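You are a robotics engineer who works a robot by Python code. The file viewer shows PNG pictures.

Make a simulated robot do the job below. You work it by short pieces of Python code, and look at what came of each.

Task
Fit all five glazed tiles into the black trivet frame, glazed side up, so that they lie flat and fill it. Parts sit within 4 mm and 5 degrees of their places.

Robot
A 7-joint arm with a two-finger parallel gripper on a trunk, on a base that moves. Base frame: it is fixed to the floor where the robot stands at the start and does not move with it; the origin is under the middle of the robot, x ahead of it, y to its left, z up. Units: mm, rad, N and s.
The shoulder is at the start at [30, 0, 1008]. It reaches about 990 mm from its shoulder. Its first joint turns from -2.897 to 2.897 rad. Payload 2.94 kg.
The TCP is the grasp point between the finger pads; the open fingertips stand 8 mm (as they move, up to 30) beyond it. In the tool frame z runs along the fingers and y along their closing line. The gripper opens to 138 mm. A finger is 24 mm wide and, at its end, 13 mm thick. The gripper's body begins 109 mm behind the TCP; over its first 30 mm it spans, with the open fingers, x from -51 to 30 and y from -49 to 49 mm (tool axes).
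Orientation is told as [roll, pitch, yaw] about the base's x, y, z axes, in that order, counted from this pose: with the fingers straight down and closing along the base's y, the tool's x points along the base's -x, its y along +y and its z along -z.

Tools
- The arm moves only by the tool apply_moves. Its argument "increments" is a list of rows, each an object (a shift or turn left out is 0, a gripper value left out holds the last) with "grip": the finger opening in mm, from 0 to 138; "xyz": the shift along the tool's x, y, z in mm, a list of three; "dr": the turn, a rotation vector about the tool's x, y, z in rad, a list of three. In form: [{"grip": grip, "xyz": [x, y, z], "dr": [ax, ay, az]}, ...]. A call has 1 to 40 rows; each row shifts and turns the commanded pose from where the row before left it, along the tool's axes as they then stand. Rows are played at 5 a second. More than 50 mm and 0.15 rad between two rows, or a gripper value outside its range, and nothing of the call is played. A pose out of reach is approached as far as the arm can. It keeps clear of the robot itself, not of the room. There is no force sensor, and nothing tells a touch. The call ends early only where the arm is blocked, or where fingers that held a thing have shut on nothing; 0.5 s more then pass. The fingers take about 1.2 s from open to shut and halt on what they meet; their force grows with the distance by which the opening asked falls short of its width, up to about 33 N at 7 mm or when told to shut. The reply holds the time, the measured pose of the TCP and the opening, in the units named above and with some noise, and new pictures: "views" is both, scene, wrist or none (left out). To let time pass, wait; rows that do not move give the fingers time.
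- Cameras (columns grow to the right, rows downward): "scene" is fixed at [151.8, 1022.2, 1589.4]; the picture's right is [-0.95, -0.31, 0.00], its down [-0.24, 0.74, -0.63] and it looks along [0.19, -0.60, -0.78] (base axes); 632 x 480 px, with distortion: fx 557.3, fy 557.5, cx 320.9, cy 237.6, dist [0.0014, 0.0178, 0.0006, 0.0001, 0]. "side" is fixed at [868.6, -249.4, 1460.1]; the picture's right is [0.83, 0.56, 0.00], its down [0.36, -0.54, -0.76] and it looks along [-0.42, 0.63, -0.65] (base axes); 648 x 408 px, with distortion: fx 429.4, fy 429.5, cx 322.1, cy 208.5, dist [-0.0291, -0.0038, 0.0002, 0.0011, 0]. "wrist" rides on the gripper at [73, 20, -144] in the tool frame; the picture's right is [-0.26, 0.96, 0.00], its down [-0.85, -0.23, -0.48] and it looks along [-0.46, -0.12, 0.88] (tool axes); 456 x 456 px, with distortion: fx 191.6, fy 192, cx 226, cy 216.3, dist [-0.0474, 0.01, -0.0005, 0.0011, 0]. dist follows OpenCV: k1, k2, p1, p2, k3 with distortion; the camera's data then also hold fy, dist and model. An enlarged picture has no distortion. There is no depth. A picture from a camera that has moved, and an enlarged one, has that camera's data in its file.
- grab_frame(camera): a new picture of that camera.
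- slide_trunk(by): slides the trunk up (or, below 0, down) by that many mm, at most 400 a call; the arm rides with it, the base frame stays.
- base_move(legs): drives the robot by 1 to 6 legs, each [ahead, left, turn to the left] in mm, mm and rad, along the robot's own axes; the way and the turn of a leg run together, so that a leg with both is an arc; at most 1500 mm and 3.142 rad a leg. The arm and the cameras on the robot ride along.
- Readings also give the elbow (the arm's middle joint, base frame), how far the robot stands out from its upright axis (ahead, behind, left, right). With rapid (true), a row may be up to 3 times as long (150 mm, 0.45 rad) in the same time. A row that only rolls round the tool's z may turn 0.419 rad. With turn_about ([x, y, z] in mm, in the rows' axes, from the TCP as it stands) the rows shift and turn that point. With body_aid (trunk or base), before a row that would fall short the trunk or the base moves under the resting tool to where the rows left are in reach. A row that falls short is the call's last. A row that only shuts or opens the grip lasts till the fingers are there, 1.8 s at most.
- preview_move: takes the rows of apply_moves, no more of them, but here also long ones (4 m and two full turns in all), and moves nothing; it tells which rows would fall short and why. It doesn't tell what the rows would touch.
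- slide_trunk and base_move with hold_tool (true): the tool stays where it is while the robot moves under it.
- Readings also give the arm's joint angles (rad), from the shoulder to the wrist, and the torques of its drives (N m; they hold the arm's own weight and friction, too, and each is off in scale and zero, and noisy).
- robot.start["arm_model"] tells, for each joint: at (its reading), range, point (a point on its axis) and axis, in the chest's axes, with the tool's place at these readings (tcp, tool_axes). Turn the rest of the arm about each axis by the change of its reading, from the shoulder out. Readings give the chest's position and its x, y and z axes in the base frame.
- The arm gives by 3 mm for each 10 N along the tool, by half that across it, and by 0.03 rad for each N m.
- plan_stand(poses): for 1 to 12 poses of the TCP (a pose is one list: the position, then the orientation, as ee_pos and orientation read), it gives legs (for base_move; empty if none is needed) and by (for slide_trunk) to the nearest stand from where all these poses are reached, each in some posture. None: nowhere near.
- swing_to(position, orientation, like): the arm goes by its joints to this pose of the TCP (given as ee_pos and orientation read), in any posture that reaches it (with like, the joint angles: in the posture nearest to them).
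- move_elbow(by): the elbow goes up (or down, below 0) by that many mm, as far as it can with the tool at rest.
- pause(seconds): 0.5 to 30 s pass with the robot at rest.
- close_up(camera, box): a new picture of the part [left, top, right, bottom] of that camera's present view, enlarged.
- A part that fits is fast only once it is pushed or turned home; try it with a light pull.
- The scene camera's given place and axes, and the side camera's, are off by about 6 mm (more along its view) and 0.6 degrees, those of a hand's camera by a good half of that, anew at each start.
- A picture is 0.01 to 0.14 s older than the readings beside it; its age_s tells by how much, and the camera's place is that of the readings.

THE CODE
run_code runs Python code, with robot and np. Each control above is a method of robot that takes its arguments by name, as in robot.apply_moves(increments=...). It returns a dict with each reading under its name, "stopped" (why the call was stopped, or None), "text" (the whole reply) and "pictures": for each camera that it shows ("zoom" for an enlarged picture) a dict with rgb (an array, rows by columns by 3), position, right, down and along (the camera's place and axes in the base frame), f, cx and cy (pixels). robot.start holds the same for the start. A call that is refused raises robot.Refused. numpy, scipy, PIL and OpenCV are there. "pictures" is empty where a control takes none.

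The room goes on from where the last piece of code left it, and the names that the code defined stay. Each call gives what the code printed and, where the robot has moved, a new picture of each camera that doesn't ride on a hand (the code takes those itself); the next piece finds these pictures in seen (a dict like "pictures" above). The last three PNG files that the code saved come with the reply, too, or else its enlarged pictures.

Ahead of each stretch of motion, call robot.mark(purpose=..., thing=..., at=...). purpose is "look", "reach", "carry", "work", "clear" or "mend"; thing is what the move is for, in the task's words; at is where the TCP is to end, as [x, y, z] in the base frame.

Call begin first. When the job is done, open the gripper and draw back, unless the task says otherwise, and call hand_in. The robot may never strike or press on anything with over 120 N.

Request:
begin()

```text
The code runs in /workdir/runs/start0.
time: 0.0
ee_pos: [0.7, 432.8, 1074.0]
orientation: [0.0, 0.002, 0.001]
finger_gap: 137.9
joint angles: [-0.873, 0.197, 0.897, 1.573, -0.155, 1.447, 1.78]
joint torques: [0.75, -9.22, 1.37, -8.54, -0.01, 0.01, 0.08]
elbow: [66.3, 87.2, 1357.4]
trunk travel left (down, up): [-229.0, 225.0]
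robot x, y, heading: [-2.1, 0.7, 0.002]
stands out: [283.0, 283.0, 525.0, 283.0]
chest position: [-0.5, 0.5, 1008.5]
chest axes: [[1.0, 0.0, 0.0], [0.0, 1.0, 0.0], [0.0, 0.0, 1.0]]
at 0 s; pictures: scene, side
```

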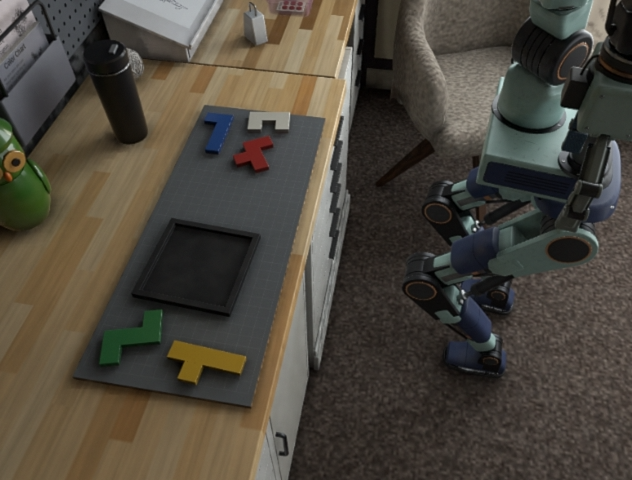

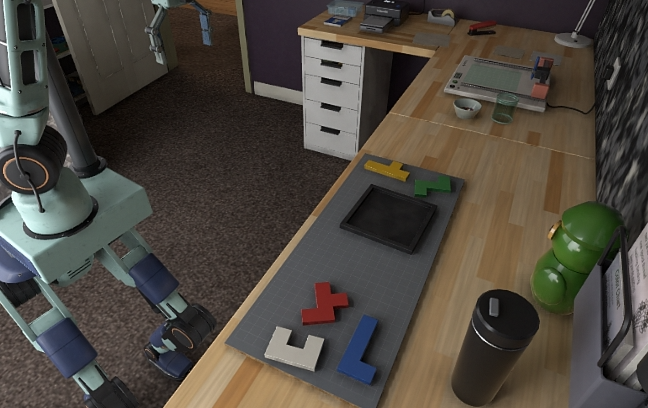

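```python
import cv2, json
from PIL import Image
print(robot.start.keys())
print(robot.start['text'])
print(robot.start['arm_model'])
for k,p in robot.start['pictures'].items():
    print(k,{a:(b if a!='rgb' else b.shape) for a,b in p.items()})
def save(p,n): Image.fromarray(np.asarray(p['rgb'] if isinstance(p,dict) else p).astype(np.uint8)).save(n)
Z={}
Z['s_far']=robot.close_up(camera='scene',box=[190,90,310,181])['pictures']['zoom']
Z['s_frame']=robot.close_up(camera='scene',box=[120,205,275,323])['pictures']['zoom']
Z['s_near']=robot.close_up(camera='scene',box=[90,285,255,410])['pictures']['zoom']
for k in Z: save(Z[k],k+'.png'); print(k,{a:(b if a!='rgb' else b.shape) for a,b in Z[k].items()})
```

```text
dict_keys(['stopped', 'text', 'time', 'ee_pos', 'orientation', 'finger_gap', 'joint angles', 'joint torques', 'elbow', 'trunk travel left (down, up)', 'robot x, y, heading', 'stands out', 'chest position', 'chest axes', 'pictures', 'arm_model'])
time: 0.0
ee_pos: [0.7, 432.8, 1074.0]
orientation: [0.0, 0.002, 0.001]
finger_gap: 137.9
joint angles: [-0.873, 0.197, 0.897, 1.573, -0.155, 1.447, 1.78]
joint torques: [0.75, -9.22, 1.37, -8.54, -0.01, 0.01, 0.08]
elbow: [66.3, 87.2, 1357.4]
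trunk travel left (down, up): [-229.0, 225.0]
robot x, y, heading: [-2.1, 0.7, 0.002]
stands out: [283.0, 283.0, 525.0, 283.0]
chest position: [-0.5, 0.5, 1008.5]
chest axes: [[1.0, 0.0, 0.0], [0.0, 1.0, 0.0], [0.0, 0.0, 1.0]]
{'at': [-0.87249, 0.19722, 0.89745, 1.57237, -0.15533, 1.44653, 1.77971], 'range': [[-2.86234, 2.86234], [-1.46608, 2.05949], [-2.56563, 2.56563], [0.03491, 2.56563], [-2.86234, 2.86234], [-2.00713, 2.00713], [-3.00197, 3.00197]], 'point': [[30.0, 0.0, -140.0], [30.0, 0.0, 0.0], [43.6, 16.2, 105.9], [68.3, 87.2, 348.8], [49.6, 201.2, 368.5], [0.6, 432.2, 339.1], [0.6, 432.2, 269.1]], 'axis': [[0.0, 0.0, -1.0], [-0.7659, 0.643, 0.0], [0.126, 0.1501, 0.9806], [-0.9705, -0.1862, 0.1532], [-0.2058, 0.9708, -0.1237], [-0.9783, -0.2074, -0.0003], [0.0003, 0.0003, -1.0]], 'slides': [False, False, False, False, False, False, False], 'tcp': [0.7, 432.3, 67.1], 'tool_axes': [[-1.0, 0.0001, -0.0003], [0.0001, 1.0, 0.0003], [0.0003, 0.0003, -1.0]]}
scene {'position': array([ 151.8, 1022.2, 1589.4]), 'right': array([-0.9517, -0.3069,  0.    ]), 'down': array([-0.2388,  0.7406, -0.6281]), 'along': array([ 0.1928, -0.5977, -0.7782]), 'f': 557.3, 'cx': 320.9, 'cy': 237.6, 'fy': 557.5, 'dist': array([0.0014, 0.0178, 0.0006, 0.0001, 0.    ]), 'model': 'radial', 'age_s': 0.026, 'rgb': (480, 632, 3)}
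wrist {'position': array([ -71.6,  451.2, 1218.5]), 'right': array([0.2617, 0.9651, 0.0014]), 'down': array([ 0.849 , -0.2308,  0.4751]), 'along': array([ 0.459 , -0.1231, -0.8799]), 'f': 191.6, 'cx': 226.0, 'cy': 216.3, 'fy': 192.0, 'dist': array([-0.0474,  0.01  , -0.0005,  0.0011,  0.    ]), 'model': 'radial', 'age_s': 0.029, 'rgb': (456, 456, 3)}
side {'position': array([ 868.6, -249.4, 1460.1]), 'right': array([0.83  , 0.5578, 0.    ]), 'down': array([ 0.3618, -0.5383, -0.7611]), 'along': array([-0.4245,  0.6317, -0.6486]), 'f': 429.4, 'cx': 322.1, 'cy': 208.5, 'fy': 429.5, 'dist': array([-0.0291, -0.0038,  0.0002,  0.0011,  0.    ]), 'model': 'radial', 'age_s': 0.037, 'rgb': (408, 648, 3)}
s_far {'position': array([ 151.8, 1022.2, 1589.4]), 'right': array([-0.9517, -0.3069,  0.    ]), 'down': array([-0.2388,  0.7406, -0.6281]), 'along': array([ 0.1928, -0.5977, -0.7782]), 'f': 2932.7, 'cx': 689.1, 'cy': 776.4, 'age_s': 0.026, 'rgb': (479, 632, 3)}
s_frame {'position': array([ 151.8, 1022.2, 1589.4]), 'right': array([-0.9517, -0.3069,  0.    ]), 'down': array([-0.2388,  0.7406, -0.6281]), 'along': array([ 0.1928, -0.5977, -0.7782]), 'f': 2261.8, 'cx': 816.6, 'cy': 132.3, 'age_s': 0.026, 'rgb': (479, 632, 3)}
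s_near {'position': array([ 151.8, 1022.2, 1589.4]), 'right': array([-0.9517, -0.3069,  0.    ]), 'down': array([-0.2388,  0.7406, -0.6281]), 'along': array([ 0.1928, -0.5977, -0.7782]), 'f': 2136.4, 'cx': 884.4, 'cy': -181.4, 'age_s': 0.026, 'rgb': (479, 632, 3)}
at 0 s; pictures: s_far.png, s_frame.png, s_near.png
```

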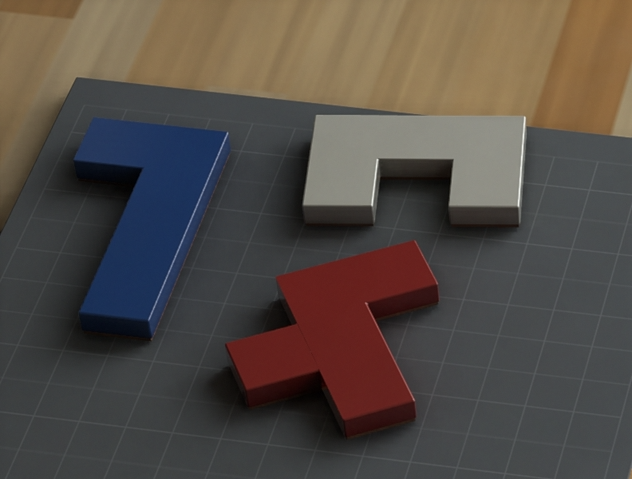

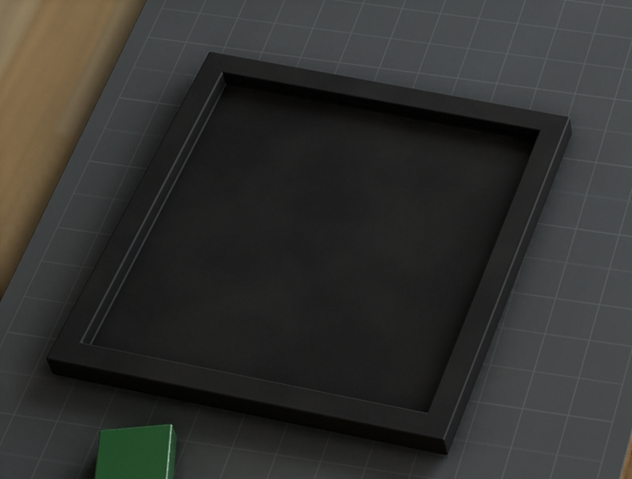

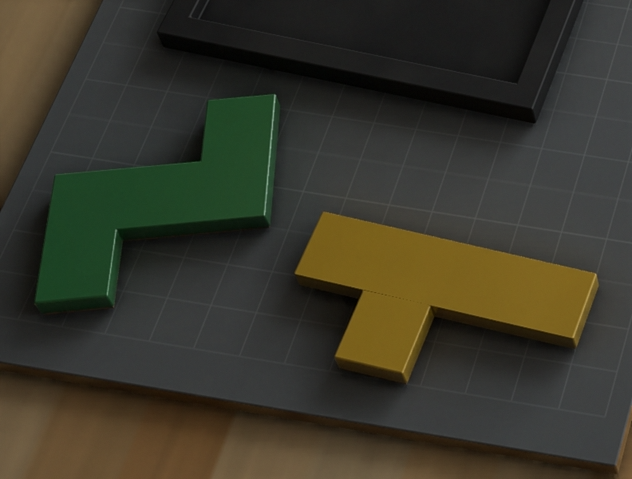

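```python
Z['d_near']=robot.close_up(camera='side',box=[235,275,415,390])['pictures']['zoom']
Z['d_frame']=robot.close_up(camera='side',box=[325,178,451,258])['pictures']['zoom']
Z['d_far']=robot.close_up(camera='side',box=[354,145,464,213])['pictures']['zoom']
for k in ['d_near','d_frame','d_far']: save(Z[k],k+'.png'); print(k,{a:(b if a!='rgb' else b.shape) for a,b in Z[k].items()})
```

```text
d_near {'position': array([ 868.6, -249.4, 1460.1]), 'right': array([0.83  , 0.5578, 0.    ]), 'down': array([ 0.3618, -0.5383, -0.7611]), 'along': array([-0.4245,  0.6317, -0.6486]), 'f': 1517.7, 'cx': 314.0, 'cy': -235.2, 'age_s': 0.037, 'rgb': (411, 648, 3)}
d_frame {'position': array([ 868.6, -249.4, 1460.1]), 'right': array([0.83  , 0.5578, 0.    ]), 'down': array([ 0.3618, -0.5383, -0.7611]), 'along': array([-0.4245,  0.6317, -0.6486]), 'f': 2200.5, 'cx': -14.5, 'cy': 156.5, 'age_s': 0.037, 'rgb': (411, 648, 3)}
d_far {'position': array([ 868.6, -249.4, 1460.1]), 'right': array([0.83  , 0.5578, 0.    ]), 'down': array([ 0.3618, -0.5383, -0.7611]), 'along': array([-0.4245,  0.6317, -0.6486]), 'f': 2521.4, 'cx': -187.5, 'cy': 379.2, 'age_s': 0.037, 'rgb': (411, 648, 3)}
at 0 s; pictures: d_near.png, d_frame.png, d_far.png
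```

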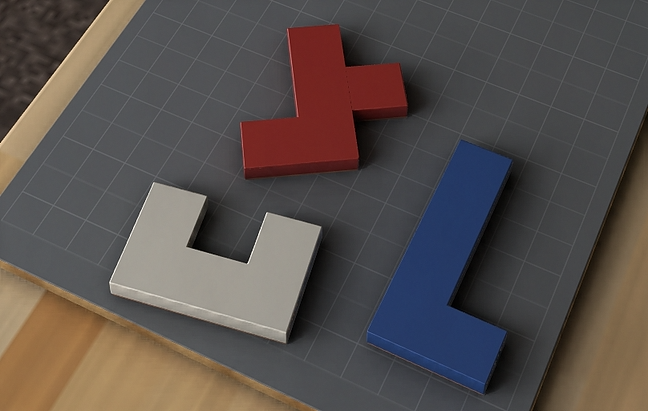

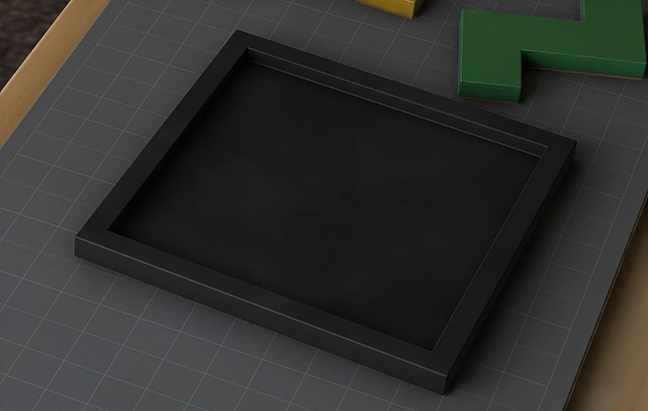

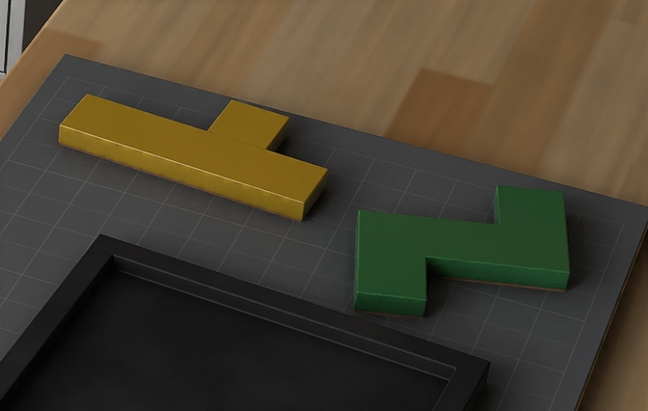

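```python
def ray(p,uv):
    uv=np.asarray(uv,float).reshape(-1,2)
    if 'dist' in p and p['dist'] is not None:
        K=np.array([[p['f'],0,p['cx']],[0,p['fy'],p['cy']],[0,0,1]])
        n=cv2.undistortPointsIter(uv.reshape(-1,1,2),K,np.asarray(p['dist'],float),None,None,(3,50,1e-9)).reshape(-1,2)
    else:
        n=(uv-[p['cx'],p['cy']])/p['f']
    d=n[:,:1]*p['right']+n[:,1:]*p['down']+p['along']
    return d/np.linalg.norm(d,axis=1)[:,None]
def tri(obs):
    A=np.zeros((3,3));b=np.zeros(3)
    for p,uv in obs:
        d=ray(p,uv)[0];M=np.eye(3)-np.outer(d,d);A+=M;b+=M@p['position']
    x=np.linalg.solve(A,b)
    return x,[np.linalg.norm(np.cross(x-p['position'],ray(p,uv)[0])) for p,uv in obs]
def onz(p,uv,z):
    d=ray(p,uv);return p['position']+d*((z-p['position'][2])/d[:,2:])
np.set_printoptions(precision=2,suppress=True,linewidth=150)
C={
'L':('s_far',[(96,119),(229,132),(150,320),(81,312),(141,168),(75,161)],'d_near',[(486,381),(368,332),(462,141),(513,159),(450,305),(507,331)]),
'U':('s_far',[(315,115),(526,117),(520,208),(450,206),(454,159),(379,158),(373,206),(303,205)],'d_near',[(287,331),(110,282),(154,182),(207,195),(187,246),(247,262),(267,212),(322,226)]),
'F':('s_far',[(277,276),(415,241),(438,283),(367,302),(414,401),(344,421),(320,371),(247,390),(226,343),(298,323)],'d_near',[(358,158),(244,167),(241,122),(297,117),(288,28),(338,25),(346,67),(400,63),(407,106),(352,110)]),
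'Z':('s_near',[(209,100),(277,94),(267,215),(118,230),(109,297),(35,304),(55,175),(201,161)],'d_far',[(425,299),(355,293),(359,211),(497,224),(497,186),(563,191),(570,273),(427,257)]),
'Y':('s_near',[(324,212),(598,274),(574,338),(431,305),(405,373),(335,358),(363,290),(295,274)],'d_far',[(303,203),(59,125),(87,95),(207,131),(232,99),(290,117),(267,149),(328,168)]),
'fo':('s_frame',[(211,52),(570,117),(445,439),(47,358)],'d_frame',[(447,375),(75,236),(237,30),(577,141)]),
'fi':('s_frame',[(223,72),(540,130),(428,412),(81,342)],'d_frame',[(432,350),(108,230),(248,47),(547,146)]),
}
P0={}
for k,(a,ua,b,ub) in C.items():
    R=[tri([(Z[a],u),(Z[b],v)]) for u,v in zip(ua,ub)]
    X=np.array([r[0] for r in R]);P0[k]=X
    print(k);print(np.c_[X,[r[1][0] for r in R],np.linalg.norm(np.roll(X,-1,0)-X,axis=1)])
```

```text
L
[[730.65 101.48 752.03   2.6   61.77]
 [669.7   91.44 751.95   2.01 125.95]
 [651.93 216.13 752.83   2.57  29.76]
 [681.28 221.   753.45   2.59  95.54]
 [696.47 126.68 752.51   2.08  30.69]
 [726.91 130.52 751.83   2.29  29.28]]
U
[[636.64  69.29 752.77   1.31  94.93]
 [545.98  41.13 752.42   0.97  62.33]
 [527.35 100.62 752.6    1.07  30.5 ]
 [556.47 109.65 753.44   1.17  31.94]
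 [566.21  79.24 753.15   1.22  33.13]
 [597.86  89.02 753.43   1.23  31.6 ]
 [588.89 119.31 752.79   1.43  30.52]
 [618.03 128.38 753.13   1.52  61.95]]
F
[[610.84 174.64 753.34   1.67  62.2 ]
 [562.64 135.34 753.2    1.02  29.64]
 [543.67 158.11 753.68   1.36  31.61]
 [567.9  178.42 753.73   1.39  64.4 ]
 [527.24 228.36 753.96   1.37  29.94]
 [550.42 247.3  753.32   1.41  31.69]
 [571.19 223.37 753.45   1.8   31.4 ]
 [595.58 243.15 753.55   2.06  30.57]
 [614.98 219.52 753.29   1.81  31.37]
 [590.81 199.53 753.79   1.71  31.96]]
Z
[[602.09 632.91 755.96   2.87  30.56]
 [574.24 620.34 755.45   2.62  61.98]
 [549.52 677.18 755.77   3.23  63.44]
 [607.3  703.37 755.91   2.91  31.41]
 [595.21 732.35 755.13   3.28  30.5 ]
 [622.97 744.97 755.8    3.18  62.72]
 [648.61 687.74 755.14   3.11  63.81]
 [590.2  662.05 755.8    3.11  31.47]]
Y
[[525.72 668.25 756.23   2.64 126.27]
 [399.76 659.51 757.19   2.34  30.36]
 [398.17 689.83 757.11   2.55  63.82]
 [461.82 694.58 757.26   2.74  31.39]
 [459.16 725.86 757.26   3.11  30.73]
 [489.78 728.42 756.74   2.83  31.44]
 [492.57 697.11 757.12   2.9   31.16]
 [523.65 699.18 757.03   2.88  31.01]]
fo
[[657.67 425.33 755.45   2.73 184.16]
 [474.11 410.51 756.58   1.69 182.92]
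 [459.37 592.83 757.56   2.63 184.35]
 [643.13 607.63 756.27   3.04 182.88]]
fi
[[645.76 435.4  755.92   2.63 161.48]
 [484.8  422.49 756.77   1.9  160.87]
 [471.56 582.81 757.87   2.51 161.58]
 [632.62 595.68 756.56   2.69 160.82]]
at 0 s; pictures: none, as the robot has not moved
```

```python
from matplotlib.path import Path
```

```text
Traceback (most recent call last):
  File "code4", line 2, in <module>
    from matplotlib.path import Path
ModuleNotFoundError: No module named 'matplotlib'
at 0 s; pictures: none, as the robot has not moved
```

```python
def R2(a): return np.array([[np.cos(a),-np.sin(a)],[np.sin(a),np.cos(a)]])
SH={};POSE={};CELLS={}
for k in ['L','U','F','Z','Y']:
    X=P0[k][:,:2];e=np.roll(X,-1,0)-X
    a=np.angle(np.sum(np.linalg.norm(e,axis=1)**2*np.exp(4j*np.arctan2(e[:,1],e[:,0]))))/4
    l=X@R2(a);o=l.min(0)-0.7
    g=np.round((l-o)/31.9).astype(int)
    area=0.5*np.sum(g[:,0]*np.roll(g[:,1],-1)-g[:,1]*np.roll(g[:,0],-1))
    if area<0:g=g[::-1]
    SH[k]=g;POSE[k]=np.r_[R2(a)@o,a]
    CELLS[k]=[(i,j) for i in range(5) for j in range(5) if cv2.pointPolygonTest(g.astype(np.float32),(i+.5,j+.5),False)>0]
    print(k,POSE[k],np.degrees(a),CELLS[k])
def rotc(c,r):
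    c=np.array(c)
    for _ in range(r%4): c=np.c_[-c[:,1]-1,c[:,0]]
    return c
pl={}
for k in CELLS:
    pl[k]=[]
    for r in range(4):
        c=rotc(CELLS[k],r)
        for i in range(-6,11):
            for j in range(-6,11):
                d=c+[i,j]
                if d.min()>=0 and d.max()<5: pl[k].append((r,i,j,frozenset(map(tuple,d))))
sols=[]
def rec(ks,used,cur):
    if not ks: sols.append(dict(cur));return
    for p in pl[ks[0]]:
        if not(p[3]&used): rec(ks[1:],used|p[3],cur+[(ks[0],p)])
rec(list(CELLS),frozenset(),[])
for s in sols:
    G=[['.']*5 for _ in range(5)]
    for k,p in s.items():
        for i,j in p[3]:G[4-j][i]=k
    print({k:p[:3] for k,p in s.items()});print('\n'.join(' '.join(r) for r in G))
def cu(cam,c,w):
    W,H={'scene':(632,480),'side':(648,408),'wrist':(456,456)}[cam]
    h=w*H/W
    return robot.close_up(camera=cam,box=[int(round(c[0]-w/2)),int(round(c[1]-h/2)),int(round(c[0]+w/2)),int(round(c[1]+h/2))])['pictures']['zoom']
def gam(p,g=0.5,s=1):
    a=(255*(np.asarray(p['rgb'] if isinstance(p,dict) else p)/255.)**g).astype(np.uint8)
    return cv2.resize(a,None,fx=s,fy=s,interpolation=cv2.INTER_CUBIC) if s!=1 else a
a=cu('side',(385,185),70);save(gam(a,.5,1.5),'a.png')
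a=cu('side',(430,200),70);save(gam(a,.5,1.5),'b.png')
a=cu('scene',(150,295),70);save(gam(a,.5,1.5),'c.png')
```

```text
L [669.11  90.65   0.15] 8.54951643061537 [(0, 0), (0, 1), (0, 2), (0, 3), (1, 0)]
U [545.45  40.15   0.3 ] 17.30237316798509 [(0, 0), (0, 1), (1, 0), (2, 0), (2, 1)]
F [562.51 134.06   0.69] 39.384019871940424 [(0, 0), (1, 0), (1, 1), (1, 2), (2, 1)]
Z [573.88 619.42   0.42] 23.833210576388105 [(0, 0), (0, 1), (1, 1), (2, 1), (2, 2)]
Y [399.13 658.53   0.07] 4.075111668929829 [(0, 0), (1, 0), (2, 0), (2, 1), (3, 0)]
{'L': (0, 0, 0), 'U': (1, 5, 0), 'F': (3, 1, 3), 'Z': (0, 2, 2), 'Y': (2, 4, 5)}
Y Y Y Y Z
L Y Z Z Z
L F Z U U
L F F F U
L L F U U
{'L': (0, 0, 0), 'U': (1, 5, 0), 'F': (3, 1, 3), 'Z': (2, 5, 5), 'Y': (2, 4, 5)}
Y Y Y Y Z
L Y Z Z Z
L F Z U U
L F F F U
L L F U U
{'L': (1, 5, 0), 'U': (2, 5, 5), 'F': (0, 2, 1), 'Z': (1, 3, 2), 'Y': (3, 0, 4)}
Z Z U U U
Y Z U F U
Y Z Z F F
Y Y F F L
Y L L L L
{'L': (1, 5, 0), 'U': (2, 5, 5), 'F': (0, 2, 1), 'Z': (3, 0, 5), 'Y': (3, 0, 4)}
Z Z U U U
Y Z U F U
Y Z Z F F
Y Y F F L
Y L L L L
{'L': (2, 5, 5), 'U': (3, 0, 5), 'F': (1, 4, 2), 'Z': (0, 0, 0), 'Y': (0, 1, 0)}
U U F L L
U F F F L
U U Z F L
Z Z Z Y L
Z Y Y Y Y
{'L': (2, 5, 5), 'U': (3, 0, 5), 'F': (1, 4, 2), 'Z': (2, 3, 3), 'Y': (0, 1, 0)}
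U U F L L
U F F F L
U U Z F L
Z Z Z Y L
Z Y Y Y Y
{'L': (3, 0, 5), 'U': (0, 0, 0), 'F': (2, 3, 4), 'Z': (1, 5, 0), 'Y': (1, 5, 1)}
L L L L Y
L F F Y Y
F F Z Z Y
U F U Z Y
U U U Z Z
{'L': (3, 0, 5), 'U': (0, 0, 0), 'F': (2, 3, 4), 'Z': (3, 2, 3), 'Y': (1, 5, 1)}
L L L L Y
L F F Y Y
F F Z Z Y
U F U Z Y
U U U Z Z
at 0 s; pictures: a.png, b.png, c.png
```

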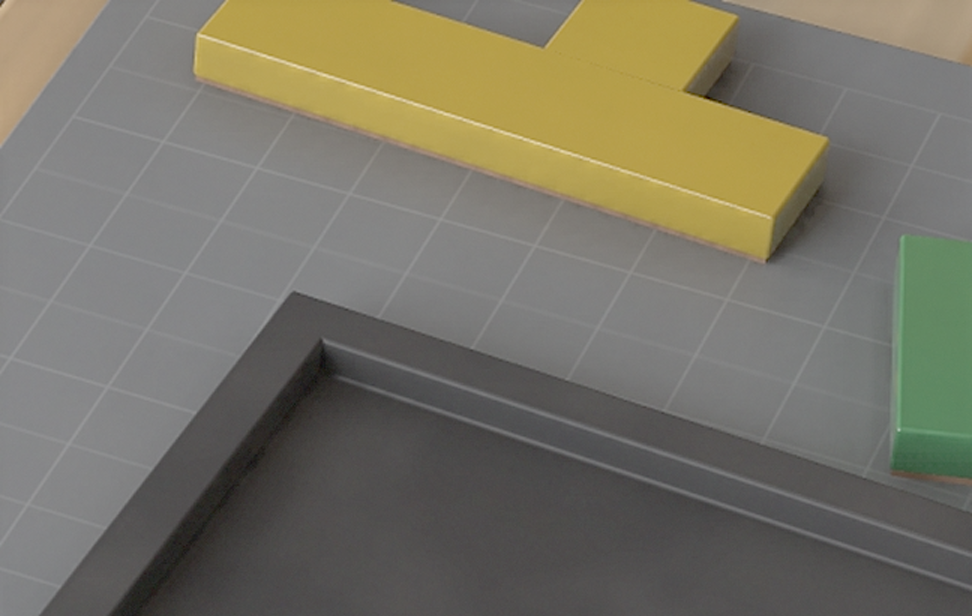

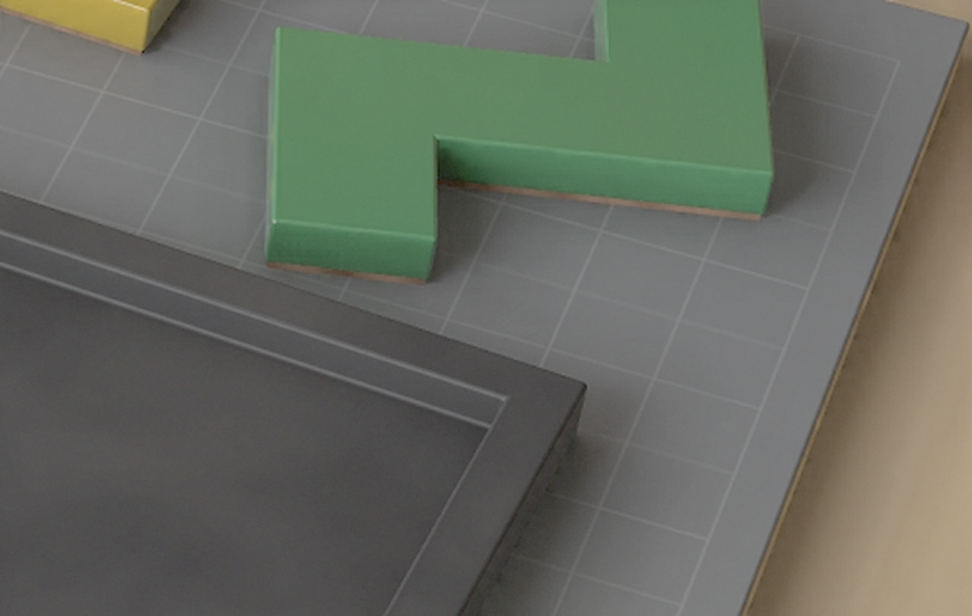

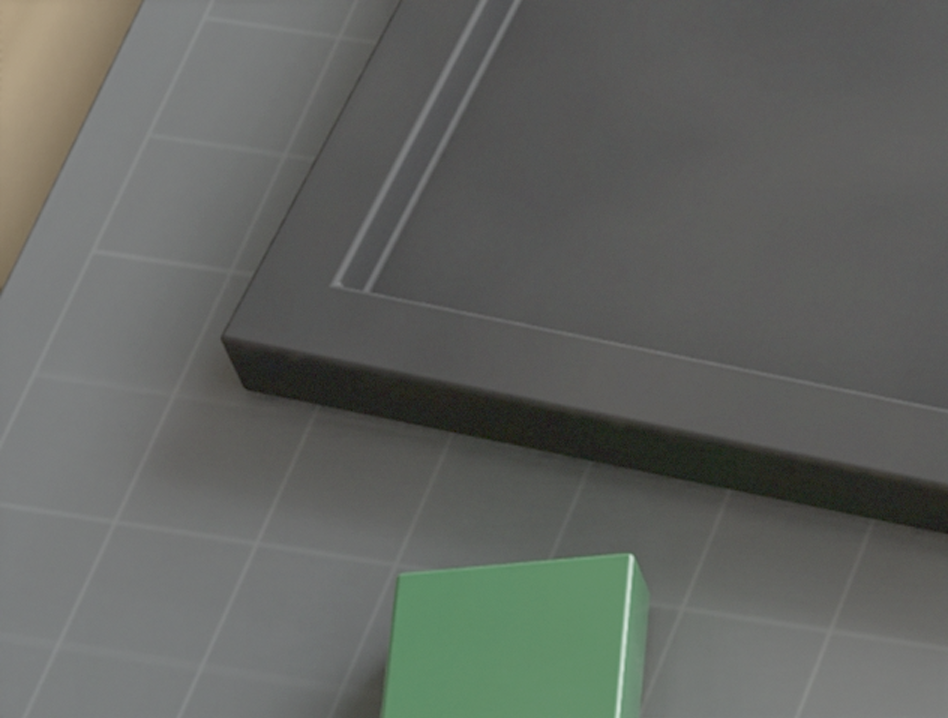

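```python
S=robot.start['pictures']['scene'];D=robot.start['pictures']['side']
print('edge',onz(S,[(346,80),(305,275),(256,475)],740), onz(D,[(165,405),(300,235),(388,113)],740))
print('bottle top',tri([(S,(105,52)),(D,(505,313))]))
print('owl',onz(S,[(25,215)],742),onz(D,[(560,300)],742))
def vh(p,top,bot,zt):
    X=onz(p,top,zt)[0];d=ray(p,bot)[0];o=p['position']
    s=np.dot(X[:2]-o[:2],d[:2])/np.dot(d[:2],d[:2]);return zt-(o[2]+s*d[2])
a=cu('side',(385,185),70)
print(vh(a,np.array((773,217))/1.5,np.array((767,262))/1.5,756),vh(a,np.array((323,340))/1.5,np.array((329,374))/1.5,757))
a=cu('scene',(150,295),70)
print(vh(a,np.array((222,337))/1.5,np.array((245,388))/1.5,757))
d=np.radians
poses=[[447,678,780,0,0,d(4)],[600,683,780,0,0,d(24)],[600,683,860,0,0,d(24)],[587,70,780,0,0,d(17)],[587,70,860,0,0,d(17)],[581,212,780,0,0,d(-51)],[677,147,780,0,0,d(-81)],[677,147,860,0,0,d(-81)],[620,540,780,0,0,d(95)],[490,540,780,0,0,d(-85)]]
print(robot.plan_stand(poses=poses)['text'])
save(robot.start['pictures']['wrist'],'a.png')
save(gam(cu('side',(182,40),125),.7,1.5),'b.png')
save(gam(cu('scene',(370,300),300),.7,1.5),'c.png')
```

```text
edge [[ 459.35 -138.83  740.  ]
 [ 362.96  463.82  740.  ]
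 [ 315.94  821.33  740.  ]] [[ 462.36 -122.75  740.  ]
 [ 408.    340.45  740.  ]
 [ 301.06 1009.33  740.  ]]
bottle top (array([878.45, 202.97, 946.64]), [np.float64(2.6559642981410376), np.float64(2.6559642981408063)])
owl [[947.78 498.55 742.  ]] [[972.28 482.4  742.  ]]
11.125448728824608 8.12106532342466
12.346325813511271
legs: [[75.0, 375.0, 0.0]]
by: 100.0
at 0 s; pictures: scene, side, a.png, b.png, c.png
```

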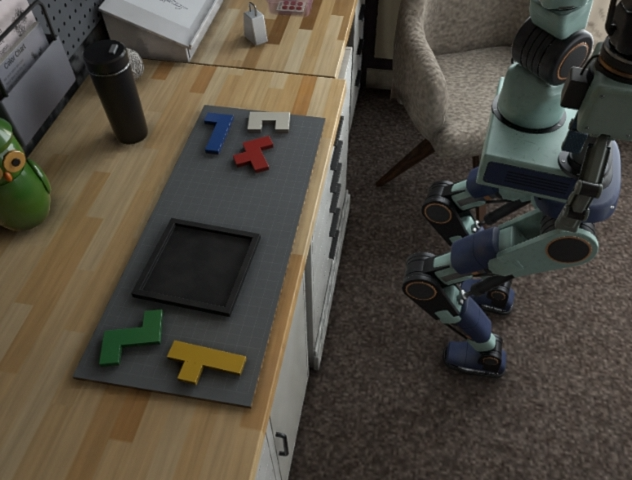

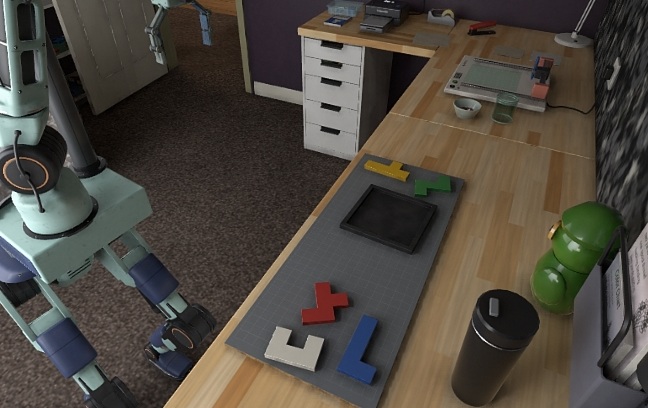

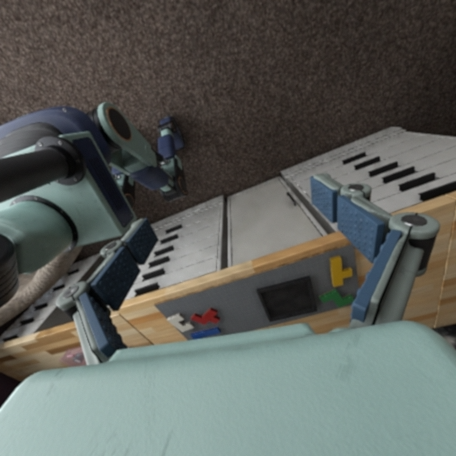

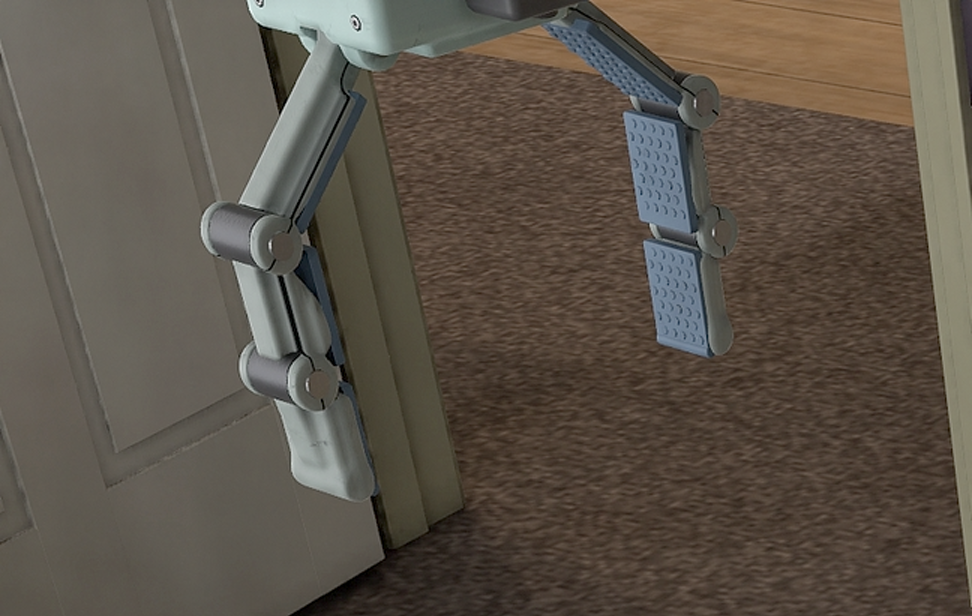

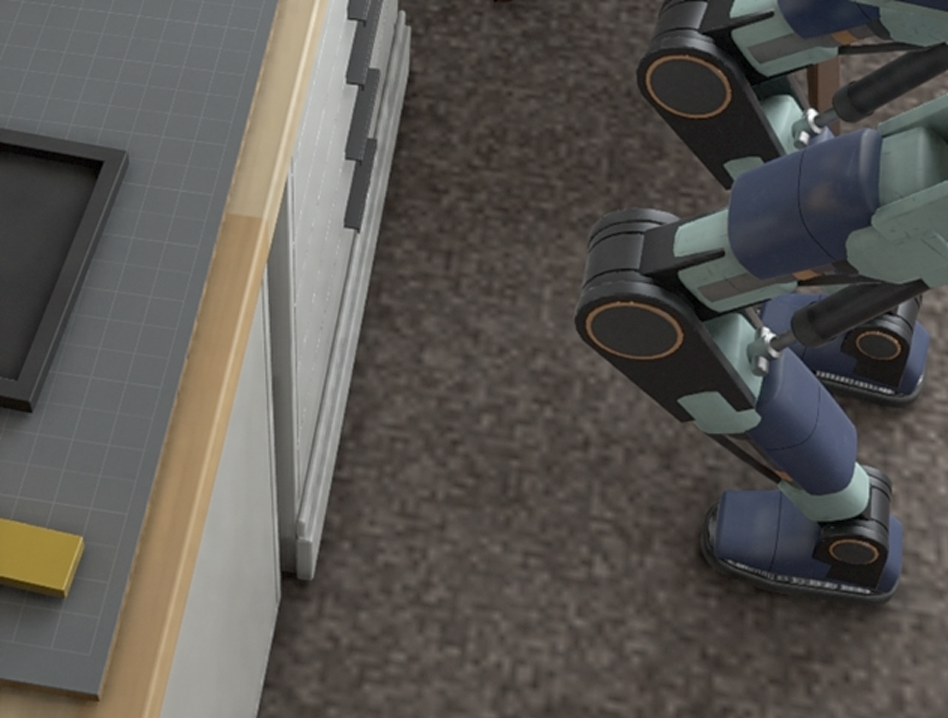

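```python
src=r'''
import numpy as np, cv2
from scipy.spatial.transform import Rotation as Rot
from scipy.optimize import least_squares
from scipy.ndimage import map_coordinates, gaussian_filter1d
RB=np.diag([-1.,1,-1])
def rv(v): return Rot.from_rotvec(v).as_matrix()
def toolR(o): return Rot.from_euler('xyz',o).as_matrix()@RB
def eul(R): return Rot.from_matrix(R@RB).as_euler('xyz')
def camR(p):
    M=np.c_[p['right'],p['down'],p['along']];u,s,v=np.linalg.svd(M);return u@v
def proj(cam,X):
    o,R,p=cam;q=(X-o)@R;n=q[:,:2]/np.maximum(q[:,2:],1e-3)
    if p.get('dist') is not None:
        k1,k2,p1,p2,k3=p['dist'];x,y=n.T;r=x*x+y*y;s=1+k1*r+k2*r*r
        return np.c_[(x*s+2*p1*x*y+p2*(r+2*x*x))*p['f']+p['cx'],(y*s+p1*(r+2*y*y)+2*p2*x*y)*p['fy']+p['cy']]-PO
    return n*p['f']+[p['cx'],p['cy']]-PO
PO=0.5
def poly(k,p,g):
    V=SH[k].astype(float);e=np.roll(V,-1,0)-V;e/=np.linalg.norm(e,axis=1)[:,None]
    n=np.c_[-e[:,1],e[:,0]]
    return V*p+(n+np.roll(n,1,0))*g/2
SQ=np.array([[-.5,-.5],[.5,-.5],[.5,.5],[-.5,.5]])
def loops(k,M):
    """local loops: (polygon with the solid on its left, z bottom, z top)"""
    if k=='fr': return [(SQ*M['W'][0],0,M['h'][0]),(SQ[::-1]*M['w'][0],M['hf'][0],M['h'][0])]
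    return [(poly(k,M['p'][0],M['g'][0]),0,M['t'][0])]
def objT(name,M):
    v=M[name]
    if len(v)==3: return np.array([v[0],v[1],M['z0'][0]+(M['hf'][0] if name.endswith('_in') else 0)]),rv([0,0,v[2]])
    return v[:3],rv(v[3:])
def kind(name): return name.split('_')[0]
def inpoly(V,Q):
    x,y=Q[...,0,None],Q[...,1,None];W=np.roll(V,-1,0)
    c=((V[:,1]>y)!=(W[:,1]>y))&(x<(W[:,0]-V[:,0])*(y-V[:,1])/(W[:,1]-V[:,1]+1e-12)+V[:,0])
    return c.sum(-1)%2==1
def hidden(X,o,names,M):
    d=o-X;d/=np.linalg.norm(d,axis=1)[:,None];s=np.r_[np.arange(1.,20,1.),np.arange(20,90,2.)]
    Q=X[:,None]+d[:,None]*s[None,:,None];H=np.zeros(len(X),bool)
    for nm in names:
        t,R=objT(nm,M);q=(Q-t)@R;L=loops(kind(nm),M)
        m=(q[...,2]>0)&(q[...,2]<L[0][2]);ins=np.zeros(m.shape,bool)
        v=inpoly(L[0][0],q[m])
        if len(L)>1:v&=~inpoly(L[1][0],q[m])
        ins[m]=v;H|=ins.any(1)
    return H
def pts(name,M,ids):
    """ids rows: loop, edge, s, top"""
    L=loops(kind(name),M);t,R=objT(name,M);X=np.zeros((len(ids),3));E=np.zeros((len(ids),3))
    for li,(V,zb,zt) in enumerate(L):
        m=ids[:,0]==li;i=ids[m,1].astype(int);e=np.roll(V,-1,0)[i]-V[i]
        X[m,:2]=V[i]+e*ids[m,2:3];X[m,2]=np.where(ids[m,3]>0,zt,zb);E[m,:2]=e/np.linalg.norm(e,axis=1)[:,None]
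    return X@R.T+t,E@R.T
def samples(name,M,cam,names,step=4.):
    ids=[]
    for li,(V,zb,zt) in enumerate(loops(kind(name),M)):
        for i in range(len(V)):
            l=np.linalg.norm(V[(i+1)%len(V)]-V[i])
            for s in np.linspace(4/l,1-4/l,int((l-8)/step)+1):
                ids+=[(li,i,s,1),(li,i,s,0)]
    ids=np.array(ids);X,E=pts(name,M,ids);up=objT(name,M)[1][:,2];N=np.cross(E,up)
    v=cam[0]-X;v/=np.linalg.norm(v,axis=1)[:,None];fr=(v*N).sum(1)
    typ=np.where(ids[:,3]>0,np.where(fr>0,1,0),2)   # 0 top silhouette, 1 crease, 2 bottom
    ok=(typ==0)|(fr>0.12)
    H,W=cam[2]['rgb'].shape[:2];u=proj(cam,X)
    ok&=(u[:,0]>8)&(u[:,0]<W-8)&(u[:,1]>8)&(u[:,1]<H-8)&(((X-cam[0])@cam[1])[:,2]>20)
    ids,X,E,N,typ=ids[ok],X[ok],E[ok],N[ok],typ[ok]
    if len(X)==0:return ids,typ
    ok=np.ones(len(X),bool)
    for a in(-2.5,2.5): ok&=~hidden(X+E*a+N*0.3+up*0.2,cam[0],names,M)
    oth=[n for n in names if n!=name]
    for a in(-2,2):
        if oth: ok&=~hidden(X+N*a+up*.5,cam[0],oth,M)
    ok&=~((typ==2)&hidden(X+N*2+up*.2,cam[0],names,M))
    return ids[ok],typ[ok]
def detect(name,M,cam,names,rng=2.,mask=None):
    ids,typ=samples(name,M,cam,names)
    if len(ids)==0:return None
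    p=cam[2]
    if 'G' not in p: p['G']=(255*(np.asarray(p['rgb'])/255.)**0.6).astype(np.float32)
    G=p['G'];X,E=pts(name,M,ids);u=proj(cam,X);tt=proj(cam,X+E)-u
    sc=p['f']/((X-cam[0])@cam[1])[:,2]
    keep=np.ones(len(X),bool) if mask is None else mask(X,cam)
    out=[]
    for i in np.where(keep)[0]:
        l=np.linalg.norm(tt[i]);t=tt[i]/l;n=np.array([-t[1],t[0]])
        r=max(rng*sc[i],2.5);s=np.arange(-r-3,r+3.01,.25);a=np.linspace(-2*l,2*l,13)
        Q=u[i]+s[:,None,None]*n+a[None,:,None]*t
        pr=np.stack([map_coordinates(G[...,c],[Q[...,1],Q[...,0]],order=1,mode='nearest').mean(1) for c in range(3)],1)
        g=np.linalg.norm(gaussian_filter1d(pr,3,axis=0,order=1),axis=1)*4
        gg=g[12:-12];j=np.argmax(gg)
        if j==0 or j==len(gg)-1 or gg[j]<1.5:continue
        j+=12;d=.5*(g[j-1]-g[j+1])/(g[j-1]-2*g[j]+g[j+1]);pos=s[j]+d*.25
        lum=gaussian_filter1d(pr.mean(1),2);w=int(max(8,3.2*sc[i]));lo,hi=max(j-w,1),min(j+w,len(s)-2);m=lo+np.argmax(lum[lo:hi+1])
        if typ[i]>0 and lo<m<hi:
            a1,a2=lum[m]-lum[max(m-w,0)],lum[m]-lum[min(m+w,len(s)-1)]
            if min(a1,a2)>4 and min(a1,a2)>0.3*max(a1,a2) and (typ[i]==1 or kind(name)=='fr'): pos=s[m]
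        out.append(np.r_[ids[i],typ[i],u[i]+n*pos,n,sc[i],g[j]])
    return np.array(out) if out else None
def resid(name,M,cam,O):
    X,_=pts(name,M,O[:,:4]);return ((proj(cam,X)-O[:,5:7])*O[:,7:9]).sum(1)/O[:,9]
def getcam(v,M):
    p=v['p']
    if v['cam']!='wrist':
        c=M[v['cam']];return p['position']+c[:3],rv(c[3:])@camR(p),p
    t,R=tool(v['st'],M);c=M['wrist']
    return t+R@(WC[0]+c[:3]),R@rv(c[3:])@WC[1],p
def tool(st,M):
    e=M['e_'+st];return ST[st]['t']+e[:3],rv(e[3:])@ST[st]['R']
SIG={0:.2,1:.3,2:.4}
def solve(M,views,free,prior,extra=None):
    M={k:np.array(v,float) for k,v in M.items()};sz=np.cumsum([0]+[len(M[k]) for k in free])
    def f(x):
        for i,k in enumerate(free):M[k]=x[sz[i]:sz[i+1]]
        r=[]
        for v in views:
            cam=getcam(v,M)
            for nm,O in v['obs'].items():
                z=resid(nm,M,cam,O)/np.choose(O[:,4].astype(int),[.2,.3,.4])
                r.append(np.sign(z)*np.sqrt(2*np.log1p(z*z/2))*v.get('wt',.5))
        for k in free:
            if k in prior:r.append((M[k]-prior[k][0])/prior[k][1])
        if extra:r.append(extra(M))
        return np.concatenate(r)
    s=least_squares(f,np.concatenate([M[k] for k in free]),x_scale='jac',max_nfev=25,ftol=1e-5)
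    f(s.x);sd=np.sqrt(np.diag(np.linalg.pinv(s.jac.T@s.jac,rcond=1e-14)))
    return M,{k:sd[sz[i]:sz[i+1]] for i,k in enumerate(free)}
def redetect(M,views,rng):
    for v in views:
        cam=getcam(v,M);v['obs']={}
        for nm in v['use']:
            O=detect(nm,M,cam,v['names'],rng,v.get('mask'))
            if O is not None:v['obs'][nm]=O
def draw(v,M,s=1.5,g=.6):
    im=gam(v['p'],g,s).copy();cam=getcam(v,M)
    for nm in v['use']:
        ids,typ=samples(nm,M,cam,v['names'],2.)
        if len(ids):
            for u in proj(cam,pts(nm,M,ids)[0]):cv2.circle(im,tuple(np.round(((u+.5)*s-.5)*16).astype(int).tolist()),10,(255,0,255),-1,cv2.LINE_AA,4)
        if nm in v.get('obs',{}):
            for u in v['obs'][nm][:,5:7]:cv2.circle(im,tuple(np.round(((u+.5)*s-.5)*16).astype(int).tolist()),14,(0,255,255),-1,cv2.LINE_AA,4)
    return im
def report(M,views):
    for v in views:
        cam=getcam(v,M)
        for nm,O in v['obs'].items():
            r=resid(nm,M,cam,O)
            print(v['cam'],v.get('st',''),nm,' | '.join('%d: n%d %.2f~%.2f'%(t,(O[:,4]==t).sum(),np.median(r[O[:,4]==t]),np.median(abs(r[O[:,4]==t]))) for t in range(3) if (O[:,4]==t).any()))
'''
exec(src)
M={'scene':np.zeros(6),'side':np.zeros(6),'wrist':np.zeros(6),'p':[31.9],'g':[1.3],'t':[11.1],'z0':[744.],'W':[184.],'w':[161.2],'h':[12.2],'hf':[4.]}
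for k in POSE:M[k]=POSE[k].copy()
M['fr']=np.r_[P0['fi'][:,:2].mean(0),np.radians(4.6)]
M={k:np.array(v,float) for k,v in M.items()}
PR={'scene':(0,np.r_[[4.]*3,[.007]*3]),'side':(0,np.r_[[4.]*3,[.007]*3]),'wrist':(0,np.r_[[2.5]*3,[.004]*3])}
ALL=['L','U','F','Z','Y','fr']
# first: hand-picked corners
def corners(k,M):
    nm='fr' if k[0]=='f' else k
    V,zb,zt=loops(nm,M)[1 if k=='fi' else 0];t,R=objT(nm,M);return np.c_[V,np.full(len(V),zt)]@R.T+t
IDX={k:[np.argmin(np.linalg.norm(corners(k,M)-x,axis=1)) for x in P0[k]] for k in C}
def ex(M):
    r=[]
    for k,(a,ua,b,ub) in C.items():
        X=corners(k,M)[IDX[k]]
        r+=[(proj(getcam({'cam':'scene','p':Z[a]},M),X)-ua).ravel(),(proj(getcam({'cam':'side','p':Z[b]},M),X)-ub).ravel()]
    return np.concatenate(r)
M,sd=solve(M,[],['scene','side','p','g','z0','W','w','h']+ALL,PR,ex)
print(np.std(ex(M)))
def centre(nm,M):
    V,zb,zt=loops(kind(nm),M)[0];t,R=objT(nm,M);return np.c_[V,np.full(len(V),zt/2)]@R.T+t
FV=[]
for cam,base in(('scene',S),('side',D)):
    for k in ALL:
        u=proj(getcam({'cam':cam,'p':base},M),centre(k,M));H,W=base['rgb'].shape[:2]
        w=max(np.ptp(u[:,0])+14,(np.ptp(u[:,1])+16)*W/H,100)
        FV.append({'cam':cam,'p':cu(cam,(u.min(0)+u.max(0))/2,w),'use':[k],'names':ALL})
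FREE=['scene','side','p','g','t','z0','W','w','h','hf']+ALL
for rng in(1.5,1.0):
    redetect(M,FV,rng);M,sd=solve(M,FV,FREE,PR)
np.set_printoptions(precision=3)
for k in FREE:print(k,M[k],sd[k])
report(M,FV)
save(draw(FV[5],M),'a.png');save(draw(FV[11],M),'b.png');save(draw(FV[8],M),'c.png')
```

```text
0.7603273614687408
scene [ 1.027  0.423  1.358 -0.002 -0.001  0.001] [3.702 3.902 2.882 0.001 0.001 0.003]
side [-0.991 -0.405 -1.332 -0.002 -0.005  0.004] [3.702 3.902 2.882 0.001 0.001 0.003]
p [31.919] [0.128]
g [1.44] [0.072]
t [10.938] [0.119]
z0 [742.746] [4.226]
W [184.285] [0.717]
w [161.577] [0.63]
h [12.031] [0.123]
hf [3.174] [0.195]
L [672.217  86.848   0.143] [3.058 3.101 0.003]
U [549.693  35.288   0.303] [3.05  3.147 0.004]
F [566.993 129.376   0.699] [2.966 3.008 0.004]
Z [576.764 615.764   0.417] [2.954 2.982 0.004]
Y [401.818 654.126   0.073] [3.002 3.038 0.004]
fr [561.273 504.66    0.085] [2.881 2.875 0.003]
scene  L 0: n42 0.08~0.08 | 1: n42 -0.11~0.11 | 2: n41 0.38~0.42
scene  U 0: n42 -0.07~0.11 | 1: n19 0.09~0.09 | 2: n19 0.65~0.65
scene  F 0: n40 -0.04~0.07 | 1: n36 -0.01~0.11 | 2: n31 0.26~0.30
scene  Z 0: n40 0.21~0.21 | 1: n40 0.02~0.02 | 2: n40 0.26~0.26
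scene  Y 0: n42 -0.08~0.08 | 1: n38 -0.28~0.28 | 2: n37 -0.14~0.18
scene  fr 0: n168 0.02~0.20 | 1: n168 0.12~0.12 | 2: n166 -0.19~0.19
side  L 0: n42 0.06~0.09 | 1: n36 -0.06~0.07 | 2: n34 -0.34~0.38
side  U 0: n39 -0.05~0.05 | 1: n42 0.02~0.03 | 2: n41 0.29~0.30
side  F 0: n36 -0.04~0.06 | 1: n20 -0.21~0.23 | 2: n20 0.51~0.51
side  Z 0: n40 0.01~0.10 | 1: n26 0.05~0.09 | 2: n22 0.59~0.59
side  Y 0: n38 -0.38~0.38 | 1: n42 -0.07~0.11 | 2: n39 -0.37~0.39
side  fr 0: n168 0.02~0.05 | 1: n168 0.00~0.14 | 2: n164 -0.26~0.46
at 0 s; pictures: a.png, b.png, c.png
```

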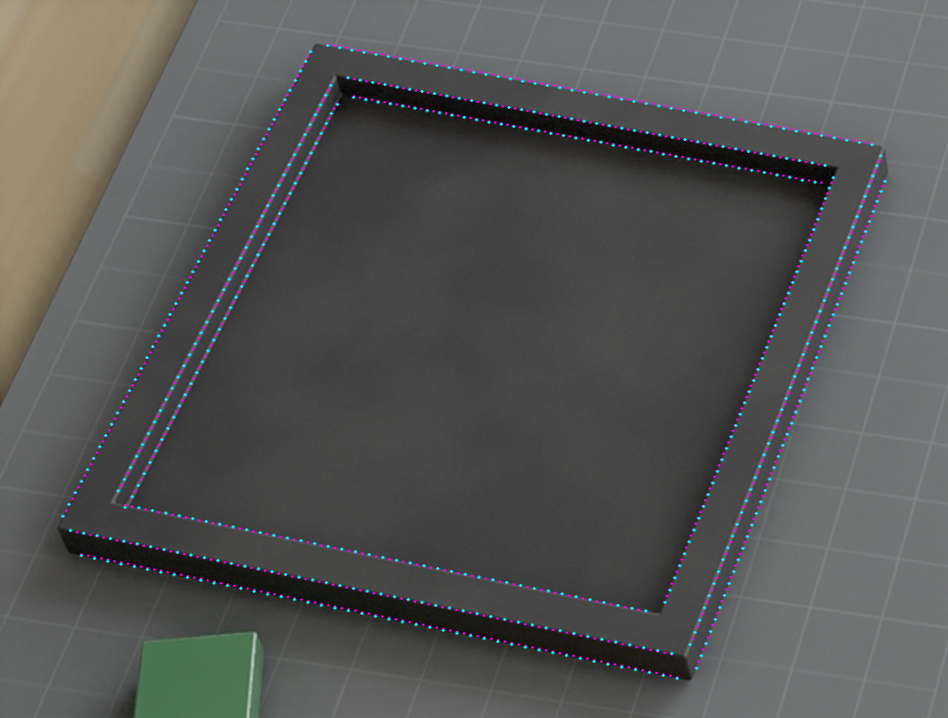

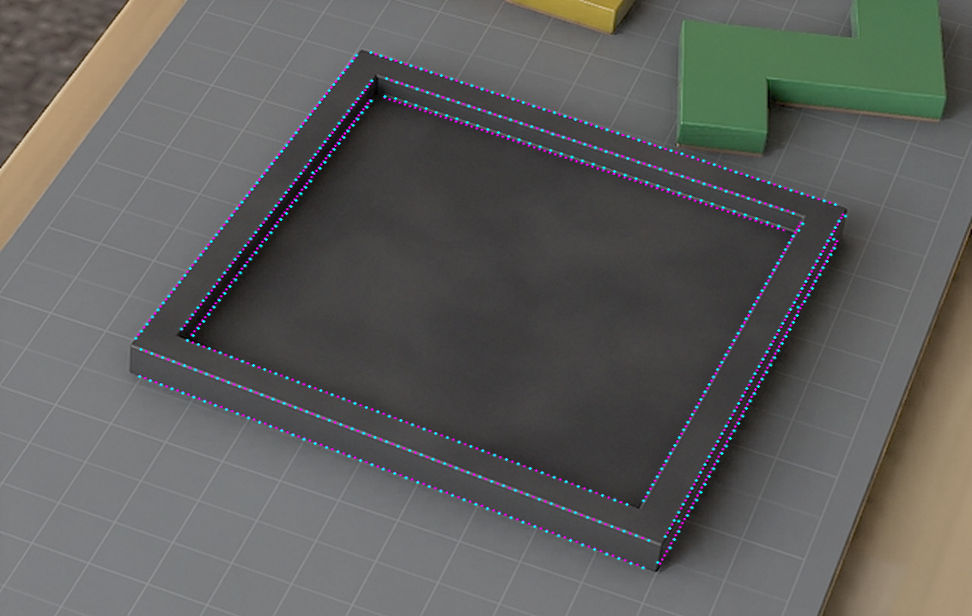

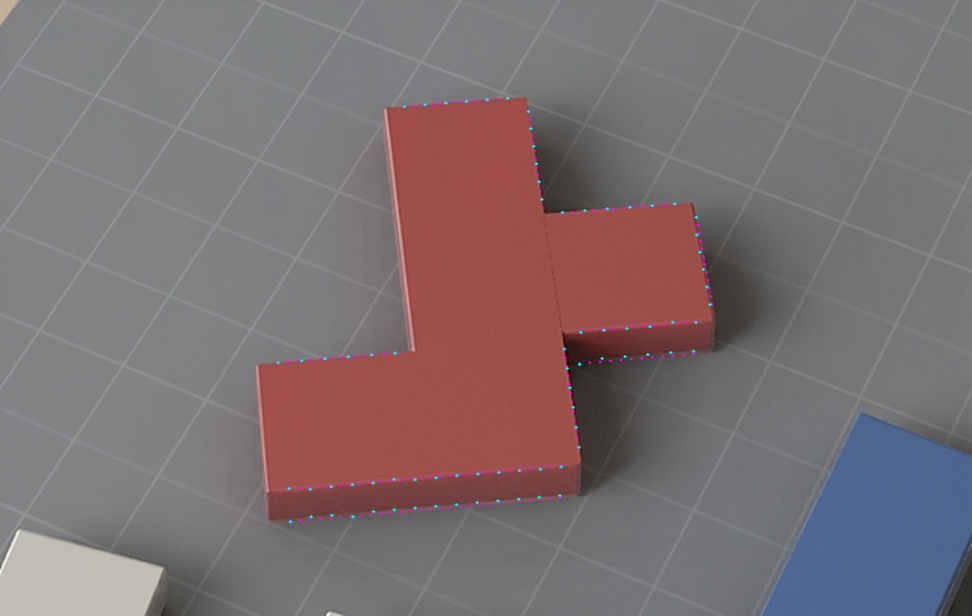

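```python
AM={k:np.array(v,float) for k,v in robot.start['arm_model'].items()}
def fk(q,full=False):
    R=np.eye(3);t=np.zeros(3);J=[]
    for i in range(7):
        a=AM['axis'][i]/np.linalg.norm(AM['axis'][i]);Ri=rv(a*(q[i]-AM['at'][i]));p=AM['point'][i]
        J.append(R@p+t);t=t+R@(p-Ri@p);R=R@Ri
    o=(R@AM['tcp']+t,R@AM['tool_axes'].T)
    return o+(np.array(J),) if full else o
def ik(pos,yaw,base,q0):
    B=rv([0,0,base[3]]);p=B.T@(np.array(pos)-base[:3]);R=B.T@toolR([0,0,yaw])
    def f(q):
        t,r=fk(q);return np.r_[t-p,300*Rot.from_matrix(r@R.T).as_rotvec(),0.5*(q-q0)]
    s=least_squares(f,q0,bounds=(AM['range'][:,0],AM['range'][:,1]));return s.x,np.linalg.norm(s.fun[:6])
q0=np.array([0,.8,0,1.5,0,.8,0])
print(fk(q0,True))
for base in([45,345,1008,.15],[45,345,1108,.15]):
    for p in poses+[[677,147,900,0,0,d(-81)]]:
        q,e=ik(p[:3],p[5],np.array(base,float),q0);print(p[:3],q,round(e,1))
print(onz(S,[(314,368),(322,352),(288,470)],0))
print(onz(S,[(286,445)],400),onz(S,[(286,445)],550))
```

```text
(array([ 607.227,    0.035, -253.155]), array([[-0.999,  0.   ,  0.042],
       [ 0.   ,  1.   , -0.   ],
       [-0.042, -0.   , -0.999]]), array([[  30.   ,    0.   , -140.   ],
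       [  30.   ,    0.   ,    0.   ],
       [ 107.462,   -0.006,   75.245],
       [ 312.023,    0.004,  226.263],
       [ 418.416,   -0.058,  177.127],
       [ 595.893,   -0.025,   18.609],
       [ 598.788,   -0.001,  -51.331]]))
[447, 678, 780] [-0.57   0.605  0.004  1.787 -0.004  0.75   0.656] 0.0
[600, 683, 780] [-0.382  0.908  0.06   1.205 -0.055  1.03   0.178] 0.0
[600, 683, 860] [-0.376  0.813  0.072  1.141 -0.057  1.189  0.178] 0.0
[587, 70, 780] [ 0.663  0.802  0.02   1.409 -0.018  0.93  -0.784] 0.0
[587, 70, 860] [ 0.639  0.696 -0.017  1.352  0.012  1.093 -0.804] 0.0
[581, 212, 780] [ 0.22   0.681 -0.266  1.674  0.229  0.818  0.453] 0.0
[677, 147, 780] [ 0.316  0.967 -0.303  1.126  0.281  1.087  0.939] 0.0
[677, 147, 860] [ 0.321  0.874 -0.305  1.059  0.246  1.241  0.962] 0.0
[620, 540, 780] [ 0.033  0.814  0.34   1.438 -0.304  0.941 -1.12 ] 0.0
[490, 540, 780] [-0.614  0.561 -0.412  1.936  0.333  0.711  1.636] 0.0
[677, 147, 900] [ 0.33   0.843 -0.299  0.998  0.228  1.33   0.976] 0.0
[447, 678, 780] [-0.619  0.809 -0.06   1.782  0.082  0.553  0.588] 0.0
[600, 683, 780] [-0.392  1.07   0.042  1.199 -0.048  0.873  0.174] 0.0
[600, 683, 860] [-0.384  0.937  0.056  1.211 -0.054  0.995  0.178] 0.0
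[587, 70, 780] [ 0.688  0.976  0.06   1.404 -0.071  0.763 -0.749] 0.0
[587, 70, 860] [ 0.668  0.834  0.029  1.415 -0.028  0.893 -0.778] 0.0
[581, 212, 780] [ 0.253  0.871 -0.222  1.669  0.288  0.634  0.409] 0.0
[677, 147, 780] [ 0.327  1.126 -0.283  1.12   0.318  0.936  0.92 ] 0.0
[677, 147, 860] [ 0.317  0.995 -0.3    1.133  0.289  1.053  0.934] 0.0
[620, 540, 780] [ 0.019  0.99   0.318  1.433 -0.381  0.78  -1.071] 0.0
[490, 540, 780] [-0.597  0.789 -0.391  1.931  0.563  0.531  1.449] 0.0
[677, 147, 900] [ 0.316  0.94  -0.305  1.116  0.272  1.123  0.944] 0.0
[[407.398 299.233   0.   ]
 [400.535 239.963   0.   ]
 [380.412 607.356   0.   ]]
[[344.186 665.567 400.   ]] [[319.923 710.543 550.   ]]
at 0 s; pictures: none, as the robot has not moved
```

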